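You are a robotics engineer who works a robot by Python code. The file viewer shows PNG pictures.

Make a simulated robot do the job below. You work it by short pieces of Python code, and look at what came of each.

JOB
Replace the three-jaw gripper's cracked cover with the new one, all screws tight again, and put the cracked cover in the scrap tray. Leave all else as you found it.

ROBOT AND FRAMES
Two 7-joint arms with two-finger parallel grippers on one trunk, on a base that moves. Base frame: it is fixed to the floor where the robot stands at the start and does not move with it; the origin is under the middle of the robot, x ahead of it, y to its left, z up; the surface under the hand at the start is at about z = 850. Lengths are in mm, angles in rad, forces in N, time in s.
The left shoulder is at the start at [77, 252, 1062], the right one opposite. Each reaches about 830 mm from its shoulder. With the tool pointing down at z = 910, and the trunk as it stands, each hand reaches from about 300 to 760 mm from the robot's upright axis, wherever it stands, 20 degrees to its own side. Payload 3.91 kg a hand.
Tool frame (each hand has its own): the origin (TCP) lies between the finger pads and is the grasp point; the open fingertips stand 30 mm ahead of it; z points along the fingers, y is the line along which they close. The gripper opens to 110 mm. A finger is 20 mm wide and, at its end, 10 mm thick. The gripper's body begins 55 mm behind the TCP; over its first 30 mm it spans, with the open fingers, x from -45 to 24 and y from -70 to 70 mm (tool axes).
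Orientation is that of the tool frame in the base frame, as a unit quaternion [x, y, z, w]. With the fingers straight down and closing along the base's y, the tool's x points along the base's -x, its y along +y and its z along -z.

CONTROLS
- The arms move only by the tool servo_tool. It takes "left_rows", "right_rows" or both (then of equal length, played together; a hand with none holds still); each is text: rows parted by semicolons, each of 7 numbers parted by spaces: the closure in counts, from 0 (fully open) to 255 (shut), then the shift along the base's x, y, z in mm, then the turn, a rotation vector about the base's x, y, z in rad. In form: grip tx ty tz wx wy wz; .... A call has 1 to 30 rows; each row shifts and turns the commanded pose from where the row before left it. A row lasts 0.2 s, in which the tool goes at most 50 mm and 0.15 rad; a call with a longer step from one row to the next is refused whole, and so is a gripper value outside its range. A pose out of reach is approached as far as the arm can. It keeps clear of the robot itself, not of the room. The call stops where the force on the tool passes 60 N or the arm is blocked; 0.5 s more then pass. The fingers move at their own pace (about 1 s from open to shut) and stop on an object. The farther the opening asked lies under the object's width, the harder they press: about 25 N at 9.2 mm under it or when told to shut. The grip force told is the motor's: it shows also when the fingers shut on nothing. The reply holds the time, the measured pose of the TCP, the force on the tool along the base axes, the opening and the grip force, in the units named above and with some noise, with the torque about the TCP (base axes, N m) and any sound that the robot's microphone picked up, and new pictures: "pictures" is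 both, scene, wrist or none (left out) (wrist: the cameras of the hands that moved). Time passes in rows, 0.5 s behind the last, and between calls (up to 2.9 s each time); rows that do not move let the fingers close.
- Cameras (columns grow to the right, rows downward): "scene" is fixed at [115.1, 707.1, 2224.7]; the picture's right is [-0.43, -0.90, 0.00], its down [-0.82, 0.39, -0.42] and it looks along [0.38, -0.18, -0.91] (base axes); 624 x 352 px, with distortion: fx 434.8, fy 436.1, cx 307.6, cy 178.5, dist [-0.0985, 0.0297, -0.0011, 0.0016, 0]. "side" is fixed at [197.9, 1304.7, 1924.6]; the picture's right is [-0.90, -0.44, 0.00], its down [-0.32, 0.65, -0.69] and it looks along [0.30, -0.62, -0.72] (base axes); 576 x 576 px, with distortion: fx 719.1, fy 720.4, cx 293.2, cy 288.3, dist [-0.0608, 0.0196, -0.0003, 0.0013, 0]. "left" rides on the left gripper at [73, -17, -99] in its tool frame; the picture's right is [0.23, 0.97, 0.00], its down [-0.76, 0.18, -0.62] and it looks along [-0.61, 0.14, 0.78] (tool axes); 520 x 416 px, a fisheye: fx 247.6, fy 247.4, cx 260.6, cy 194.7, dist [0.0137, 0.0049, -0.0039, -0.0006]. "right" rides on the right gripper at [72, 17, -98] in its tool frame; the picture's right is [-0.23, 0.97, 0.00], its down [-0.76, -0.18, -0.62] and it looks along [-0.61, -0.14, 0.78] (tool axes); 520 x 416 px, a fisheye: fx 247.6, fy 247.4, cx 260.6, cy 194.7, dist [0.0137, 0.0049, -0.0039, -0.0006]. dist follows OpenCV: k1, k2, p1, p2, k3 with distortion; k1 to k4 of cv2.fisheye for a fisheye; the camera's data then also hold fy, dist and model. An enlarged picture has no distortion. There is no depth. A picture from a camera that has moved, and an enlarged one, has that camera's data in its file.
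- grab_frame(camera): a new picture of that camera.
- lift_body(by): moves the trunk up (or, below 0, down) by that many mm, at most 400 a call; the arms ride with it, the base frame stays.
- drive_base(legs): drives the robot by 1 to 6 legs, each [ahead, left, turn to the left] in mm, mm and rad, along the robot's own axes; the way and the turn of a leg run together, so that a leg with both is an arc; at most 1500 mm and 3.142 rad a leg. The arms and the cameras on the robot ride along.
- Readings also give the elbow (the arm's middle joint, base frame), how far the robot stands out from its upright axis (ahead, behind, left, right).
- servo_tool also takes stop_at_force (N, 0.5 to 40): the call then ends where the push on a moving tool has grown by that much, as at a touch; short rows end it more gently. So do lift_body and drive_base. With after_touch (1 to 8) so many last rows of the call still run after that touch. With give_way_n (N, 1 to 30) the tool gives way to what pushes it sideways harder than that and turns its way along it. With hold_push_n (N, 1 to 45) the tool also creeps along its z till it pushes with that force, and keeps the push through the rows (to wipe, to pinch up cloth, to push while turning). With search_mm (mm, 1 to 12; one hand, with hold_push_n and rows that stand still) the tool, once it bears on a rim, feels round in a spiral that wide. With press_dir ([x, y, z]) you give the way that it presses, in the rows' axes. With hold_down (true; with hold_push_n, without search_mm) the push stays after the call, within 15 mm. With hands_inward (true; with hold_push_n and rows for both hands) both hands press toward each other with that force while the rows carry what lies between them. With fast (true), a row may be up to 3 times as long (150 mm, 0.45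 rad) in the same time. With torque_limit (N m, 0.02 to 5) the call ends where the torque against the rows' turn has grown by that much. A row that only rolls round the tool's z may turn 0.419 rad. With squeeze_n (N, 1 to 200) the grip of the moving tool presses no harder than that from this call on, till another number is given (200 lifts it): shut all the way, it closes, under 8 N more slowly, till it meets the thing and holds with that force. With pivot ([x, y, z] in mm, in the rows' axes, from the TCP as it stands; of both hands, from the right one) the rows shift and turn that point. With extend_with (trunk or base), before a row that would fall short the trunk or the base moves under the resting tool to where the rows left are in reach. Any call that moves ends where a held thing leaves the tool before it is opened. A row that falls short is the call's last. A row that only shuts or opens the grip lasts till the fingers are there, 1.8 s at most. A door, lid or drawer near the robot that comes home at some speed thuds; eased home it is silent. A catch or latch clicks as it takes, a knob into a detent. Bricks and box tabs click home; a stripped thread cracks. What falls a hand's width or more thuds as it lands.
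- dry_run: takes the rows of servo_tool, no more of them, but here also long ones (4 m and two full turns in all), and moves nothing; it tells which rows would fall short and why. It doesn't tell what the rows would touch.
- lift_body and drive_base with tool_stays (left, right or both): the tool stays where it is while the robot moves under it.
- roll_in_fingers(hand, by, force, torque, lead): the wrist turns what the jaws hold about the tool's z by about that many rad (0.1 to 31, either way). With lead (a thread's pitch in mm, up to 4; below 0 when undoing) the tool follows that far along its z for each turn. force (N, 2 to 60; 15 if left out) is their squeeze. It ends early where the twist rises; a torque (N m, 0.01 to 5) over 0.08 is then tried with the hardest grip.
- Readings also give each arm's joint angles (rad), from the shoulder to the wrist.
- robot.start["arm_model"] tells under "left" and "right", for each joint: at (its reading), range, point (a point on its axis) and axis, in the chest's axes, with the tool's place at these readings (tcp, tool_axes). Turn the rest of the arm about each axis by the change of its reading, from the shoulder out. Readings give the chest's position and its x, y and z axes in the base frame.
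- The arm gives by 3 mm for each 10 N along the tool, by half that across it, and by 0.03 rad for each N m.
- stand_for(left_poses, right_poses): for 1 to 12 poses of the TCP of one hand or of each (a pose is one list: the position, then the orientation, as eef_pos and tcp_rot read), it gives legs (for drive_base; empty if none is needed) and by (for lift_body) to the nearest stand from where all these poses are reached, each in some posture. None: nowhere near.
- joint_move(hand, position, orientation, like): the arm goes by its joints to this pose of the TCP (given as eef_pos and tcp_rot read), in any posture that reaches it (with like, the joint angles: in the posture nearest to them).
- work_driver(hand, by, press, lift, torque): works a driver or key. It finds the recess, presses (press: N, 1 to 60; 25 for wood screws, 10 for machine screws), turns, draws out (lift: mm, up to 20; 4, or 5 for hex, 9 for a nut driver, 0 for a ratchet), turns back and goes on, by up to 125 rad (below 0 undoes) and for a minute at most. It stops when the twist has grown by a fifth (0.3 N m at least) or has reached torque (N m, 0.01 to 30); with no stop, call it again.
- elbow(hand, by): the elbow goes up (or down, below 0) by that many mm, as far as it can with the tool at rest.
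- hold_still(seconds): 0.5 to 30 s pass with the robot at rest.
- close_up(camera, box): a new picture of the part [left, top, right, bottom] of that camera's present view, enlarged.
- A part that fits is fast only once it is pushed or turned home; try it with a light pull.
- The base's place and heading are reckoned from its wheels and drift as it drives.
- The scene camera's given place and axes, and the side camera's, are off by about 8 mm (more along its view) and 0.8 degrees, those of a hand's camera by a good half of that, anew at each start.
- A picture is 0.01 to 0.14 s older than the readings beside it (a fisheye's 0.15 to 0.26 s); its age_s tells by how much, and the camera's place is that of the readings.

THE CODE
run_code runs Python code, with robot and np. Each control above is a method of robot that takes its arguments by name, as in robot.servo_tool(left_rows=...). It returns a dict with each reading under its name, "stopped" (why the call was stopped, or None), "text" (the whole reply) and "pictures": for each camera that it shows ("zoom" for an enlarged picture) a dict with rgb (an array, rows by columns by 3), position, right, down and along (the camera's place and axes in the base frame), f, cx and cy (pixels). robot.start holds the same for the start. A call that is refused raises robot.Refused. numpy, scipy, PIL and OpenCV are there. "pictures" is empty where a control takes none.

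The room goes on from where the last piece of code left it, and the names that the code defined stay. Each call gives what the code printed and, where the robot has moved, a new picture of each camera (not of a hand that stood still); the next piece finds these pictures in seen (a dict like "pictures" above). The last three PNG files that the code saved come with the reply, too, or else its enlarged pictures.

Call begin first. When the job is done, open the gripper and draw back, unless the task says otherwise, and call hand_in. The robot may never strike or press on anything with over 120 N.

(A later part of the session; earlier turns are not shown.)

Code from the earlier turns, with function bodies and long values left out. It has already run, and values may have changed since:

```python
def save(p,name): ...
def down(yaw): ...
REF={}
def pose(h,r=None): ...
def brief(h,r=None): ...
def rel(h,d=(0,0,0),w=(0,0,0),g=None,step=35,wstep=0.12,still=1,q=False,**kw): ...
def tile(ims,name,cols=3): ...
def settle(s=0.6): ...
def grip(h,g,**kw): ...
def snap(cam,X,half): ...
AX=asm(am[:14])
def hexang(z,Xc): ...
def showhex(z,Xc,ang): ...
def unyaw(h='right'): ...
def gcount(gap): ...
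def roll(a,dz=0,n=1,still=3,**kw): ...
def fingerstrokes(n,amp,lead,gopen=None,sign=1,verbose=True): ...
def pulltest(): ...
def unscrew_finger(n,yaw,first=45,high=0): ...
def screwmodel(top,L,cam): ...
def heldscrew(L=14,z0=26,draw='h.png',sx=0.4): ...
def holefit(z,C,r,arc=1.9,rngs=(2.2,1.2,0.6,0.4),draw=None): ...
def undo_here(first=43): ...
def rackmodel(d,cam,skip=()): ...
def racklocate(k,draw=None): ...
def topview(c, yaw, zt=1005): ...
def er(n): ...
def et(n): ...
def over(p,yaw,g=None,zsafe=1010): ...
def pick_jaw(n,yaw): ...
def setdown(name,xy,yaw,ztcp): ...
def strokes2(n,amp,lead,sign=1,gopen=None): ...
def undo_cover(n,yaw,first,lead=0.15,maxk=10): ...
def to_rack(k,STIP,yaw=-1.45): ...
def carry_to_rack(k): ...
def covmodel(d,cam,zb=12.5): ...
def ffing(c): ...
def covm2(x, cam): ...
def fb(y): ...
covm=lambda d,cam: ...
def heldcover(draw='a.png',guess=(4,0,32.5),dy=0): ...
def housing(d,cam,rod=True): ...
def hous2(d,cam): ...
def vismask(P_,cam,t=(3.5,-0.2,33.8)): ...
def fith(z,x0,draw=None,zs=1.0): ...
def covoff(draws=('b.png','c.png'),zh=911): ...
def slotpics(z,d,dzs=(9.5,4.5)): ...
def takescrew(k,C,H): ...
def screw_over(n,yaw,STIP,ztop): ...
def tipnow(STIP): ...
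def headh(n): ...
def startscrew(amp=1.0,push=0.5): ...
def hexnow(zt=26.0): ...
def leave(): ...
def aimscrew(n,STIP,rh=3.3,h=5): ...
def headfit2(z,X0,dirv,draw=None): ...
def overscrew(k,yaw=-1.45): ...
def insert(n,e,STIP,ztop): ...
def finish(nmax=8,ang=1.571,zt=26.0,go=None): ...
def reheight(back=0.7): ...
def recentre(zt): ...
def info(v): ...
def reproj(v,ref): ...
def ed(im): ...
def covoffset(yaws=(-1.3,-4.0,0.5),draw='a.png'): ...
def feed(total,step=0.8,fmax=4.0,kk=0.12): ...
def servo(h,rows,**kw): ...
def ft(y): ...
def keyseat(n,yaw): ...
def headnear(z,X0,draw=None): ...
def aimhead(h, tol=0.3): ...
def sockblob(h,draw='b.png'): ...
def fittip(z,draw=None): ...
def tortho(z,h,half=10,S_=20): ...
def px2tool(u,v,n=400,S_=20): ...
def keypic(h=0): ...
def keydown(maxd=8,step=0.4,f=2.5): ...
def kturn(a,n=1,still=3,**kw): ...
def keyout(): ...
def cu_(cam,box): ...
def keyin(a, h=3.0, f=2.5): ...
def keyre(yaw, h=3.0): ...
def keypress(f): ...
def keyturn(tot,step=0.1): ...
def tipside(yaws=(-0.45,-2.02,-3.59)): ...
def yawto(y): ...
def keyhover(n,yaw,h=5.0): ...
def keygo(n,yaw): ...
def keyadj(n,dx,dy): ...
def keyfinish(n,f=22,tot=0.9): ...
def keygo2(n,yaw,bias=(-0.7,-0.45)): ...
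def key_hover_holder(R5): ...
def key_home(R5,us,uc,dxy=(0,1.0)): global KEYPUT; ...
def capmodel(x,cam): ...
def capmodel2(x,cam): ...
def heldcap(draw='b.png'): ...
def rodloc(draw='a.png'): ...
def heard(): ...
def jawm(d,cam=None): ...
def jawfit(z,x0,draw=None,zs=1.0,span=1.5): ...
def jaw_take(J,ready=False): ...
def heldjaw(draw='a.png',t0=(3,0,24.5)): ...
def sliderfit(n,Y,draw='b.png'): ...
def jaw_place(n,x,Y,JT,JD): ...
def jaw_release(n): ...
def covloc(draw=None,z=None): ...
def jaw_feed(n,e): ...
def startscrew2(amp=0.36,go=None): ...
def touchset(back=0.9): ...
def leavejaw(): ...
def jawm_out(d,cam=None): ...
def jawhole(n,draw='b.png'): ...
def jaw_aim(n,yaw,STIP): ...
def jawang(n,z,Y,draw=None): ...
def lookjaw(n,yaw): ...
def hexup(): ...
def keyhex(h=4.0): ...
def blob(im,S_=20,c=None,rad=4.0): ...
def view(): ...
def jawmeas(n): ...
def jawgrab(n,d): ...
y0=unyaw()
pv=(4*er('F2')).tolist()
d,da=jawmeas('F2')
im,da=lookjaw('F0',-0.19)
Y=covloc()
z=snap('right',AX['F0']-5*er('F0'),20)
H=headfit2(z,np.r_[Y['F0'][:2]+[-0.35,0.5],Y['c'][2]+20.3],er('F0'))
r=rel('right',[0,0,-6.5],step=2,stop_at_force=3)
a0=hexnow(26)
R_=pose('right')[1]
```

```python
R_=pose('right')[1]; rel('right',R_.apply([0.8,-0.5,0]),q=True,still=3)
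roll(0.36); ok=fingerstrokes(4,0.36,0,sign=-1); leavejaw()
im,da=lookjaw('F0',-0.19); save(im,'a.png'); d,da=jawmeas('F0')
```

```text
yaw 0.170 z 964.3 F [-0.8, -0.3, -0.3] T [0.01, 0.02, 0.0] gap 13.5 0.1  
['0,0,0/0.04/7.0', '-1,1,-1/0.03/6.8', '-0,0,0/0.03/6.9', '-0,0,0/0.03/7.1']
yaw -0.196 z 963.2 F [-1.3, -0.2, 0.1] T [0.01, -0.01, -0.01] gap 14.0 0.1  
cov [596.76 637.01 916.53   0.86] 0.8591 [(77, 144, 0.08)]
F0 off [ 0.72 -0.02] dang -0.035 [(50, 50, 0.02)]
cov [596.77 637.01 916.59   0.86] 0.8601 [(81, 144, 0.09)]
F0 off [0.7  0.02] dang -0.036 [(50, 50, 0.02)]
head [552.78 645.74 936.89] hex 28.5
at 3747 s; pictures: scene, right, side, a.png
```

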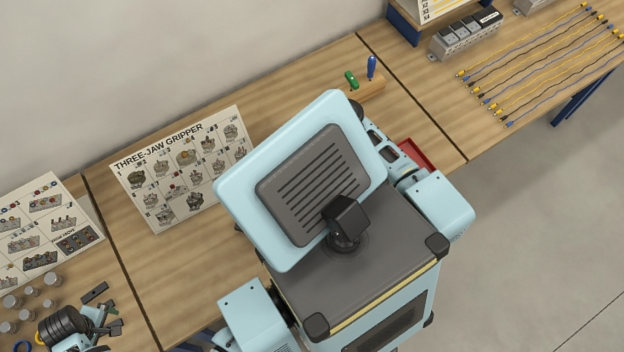

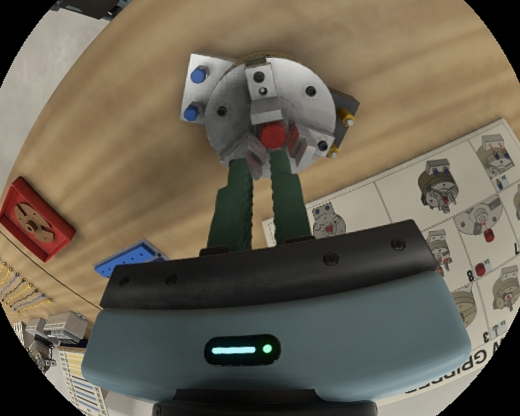

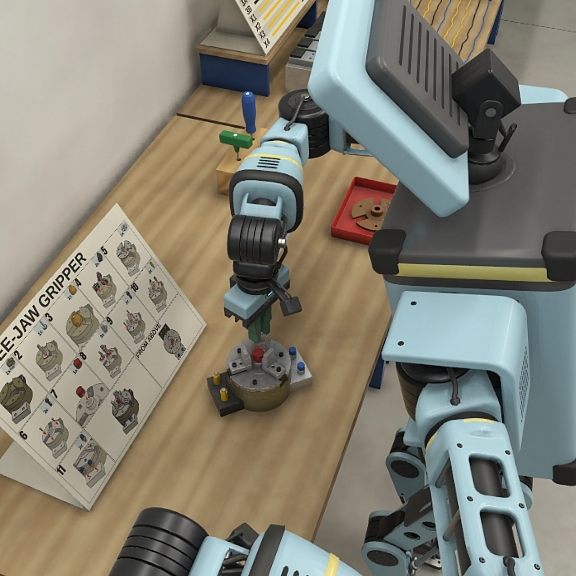

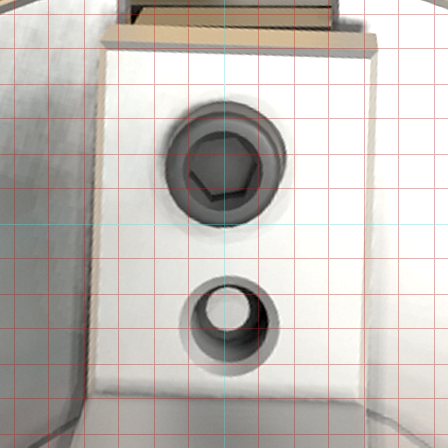

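```python
grip('right',gcount(60)); settle(0.5)
ims=[]
for yaw,names in [(-0.19,['F0','C0','C2']),(-2.29,['F2','C1']),(-3.6,['F1'])]:
    c=np.array([596.8,638.2,0])+down(yaw).apply([-10,-10,0])
    over([c[0],c[1],1015],yaw,zsafe=1015); settle(0.6); Y=covloc()
    for n in names:
        X0=np.r_[Y[n][:2]+[-0.35,0.5],Y['c'][2]+(20.3 if n[0]=='F' else 5.2)]
        z=snap('right',X0,14); H=headfit2(z,X0,er(n)); a,s=hexang(z,H); print(n,H,'hex %.1f'%np.degrees(a),'%.2f'%s); ims.append(showhex(z,H,a))
tile(ims,'a.png',3)
over([680,330,1080],-1.0,g=0,zsafe=1080); settle(1.0); brief('right'); brief('left')
s=snap('side',np.array([596.8,638.2,920]),90); tile([REF['side_asm'],s],'b.png',2)
save(robot.close_up(camera='side',box=[190,70,420,300])['pictures']['zoom'],'c.png')
```

```text
cov [596.7  637.94 916.47   0.86] 0.8646 [(95, 144, 0.08)]
F0 [552.45 646.55 936.77] hex 28.4 0.14
C0 [568.35 605.8  921.67] hex -19.1 0.37
C2 [581.92 679.08 921.67] hex 23.5 0.28
cov [596.83 638.58 916.39   0.86] 0.8636 [(97, 144, 0.09)]
F2 [625.36 672.34 936.69] hex -26.2 0.14
C1 [638.66 631.29 921.59] hex -17.6 0.23
cov [596.83 638.99 916.14   0.86] 0.8630 [(96, 144, 0.08)]
F1 [611.46 596.67 936.44] hex -26.7 0.50
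right t 3765.5 p [ 681.2  332.7 1080. ] yaw -1.008 z 0.000 0.000 F [0.4, -0.2, 0.1] T [-0.05, -0.02, 0.02] gap 109.9 0.1 stop None
left t 3765.5 p [ 416.1 1129.6 1130.8] yaw 0.902 z -0.000 -0.004 F [0.1, -0.6, 0.0] T [0.02, 0.03, 0.0] gap 110.0 0.0 stop None
at 3766 s; pictures: scene, right, side, a.png, b.png, c.png
```

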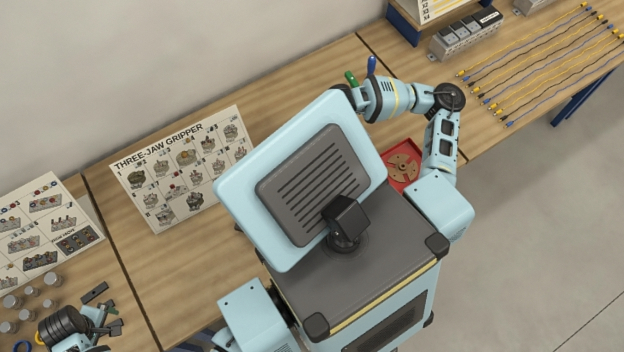

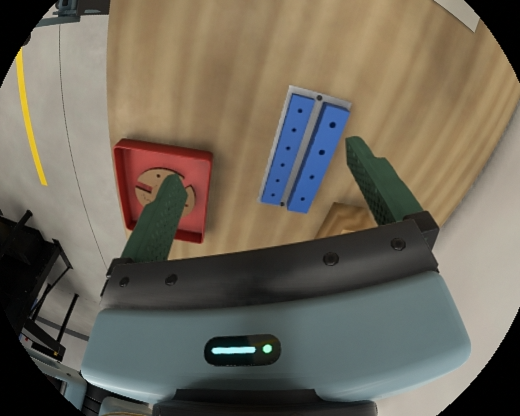

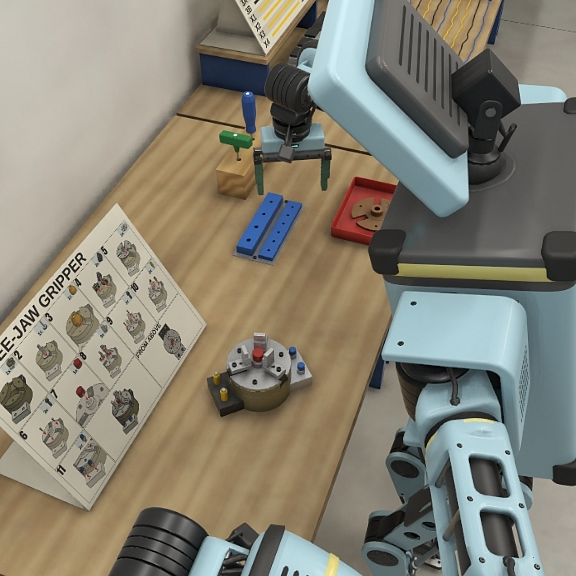

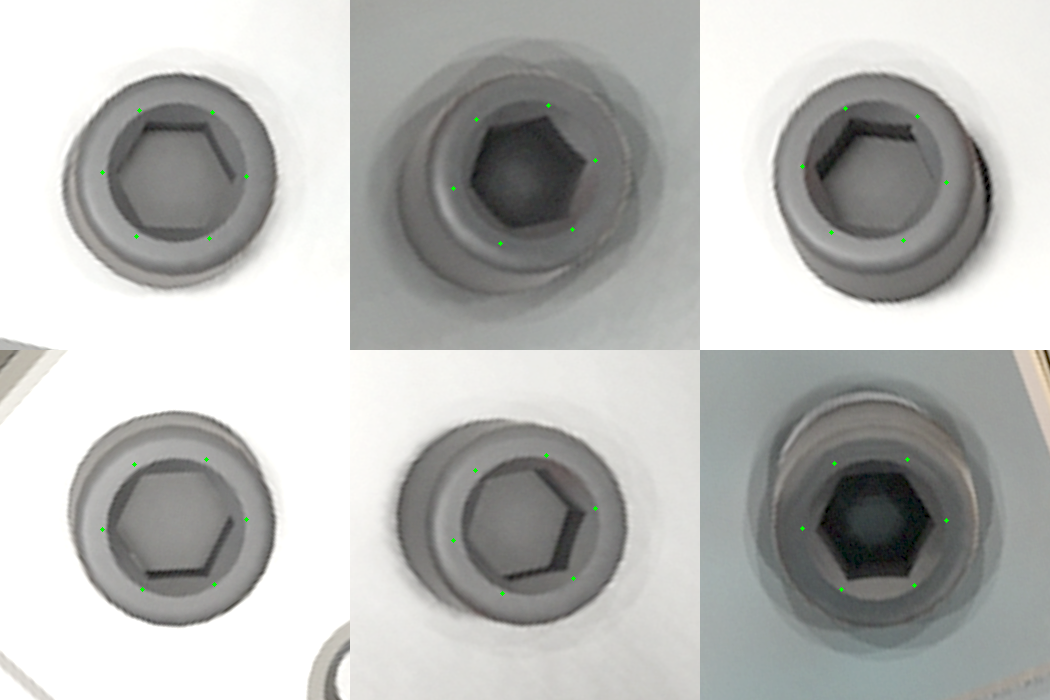

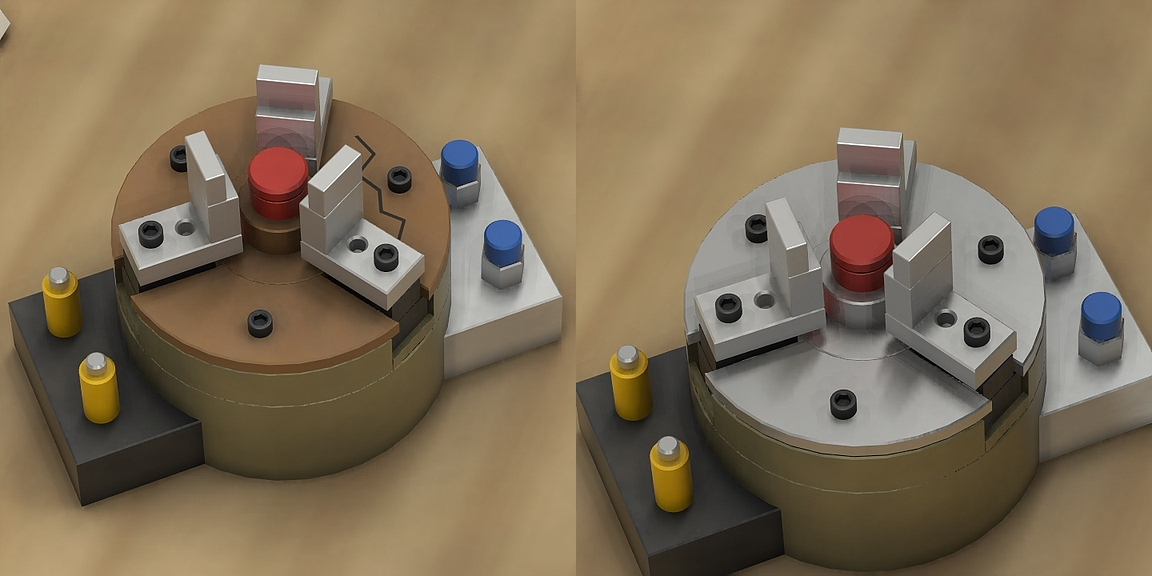

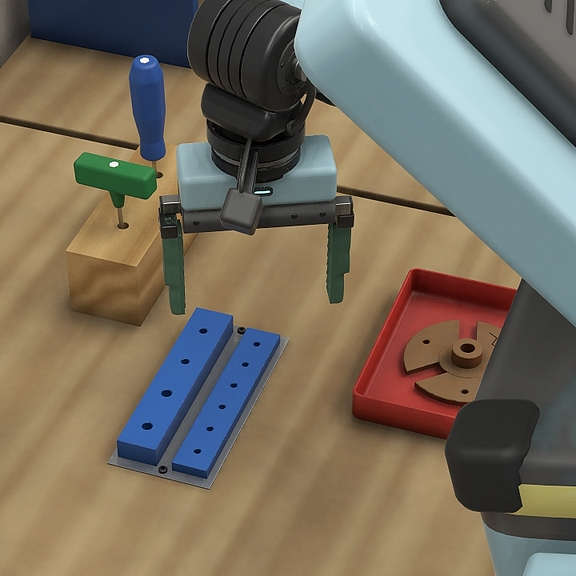

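Request:
hand_in()

```text
Handed in.
```

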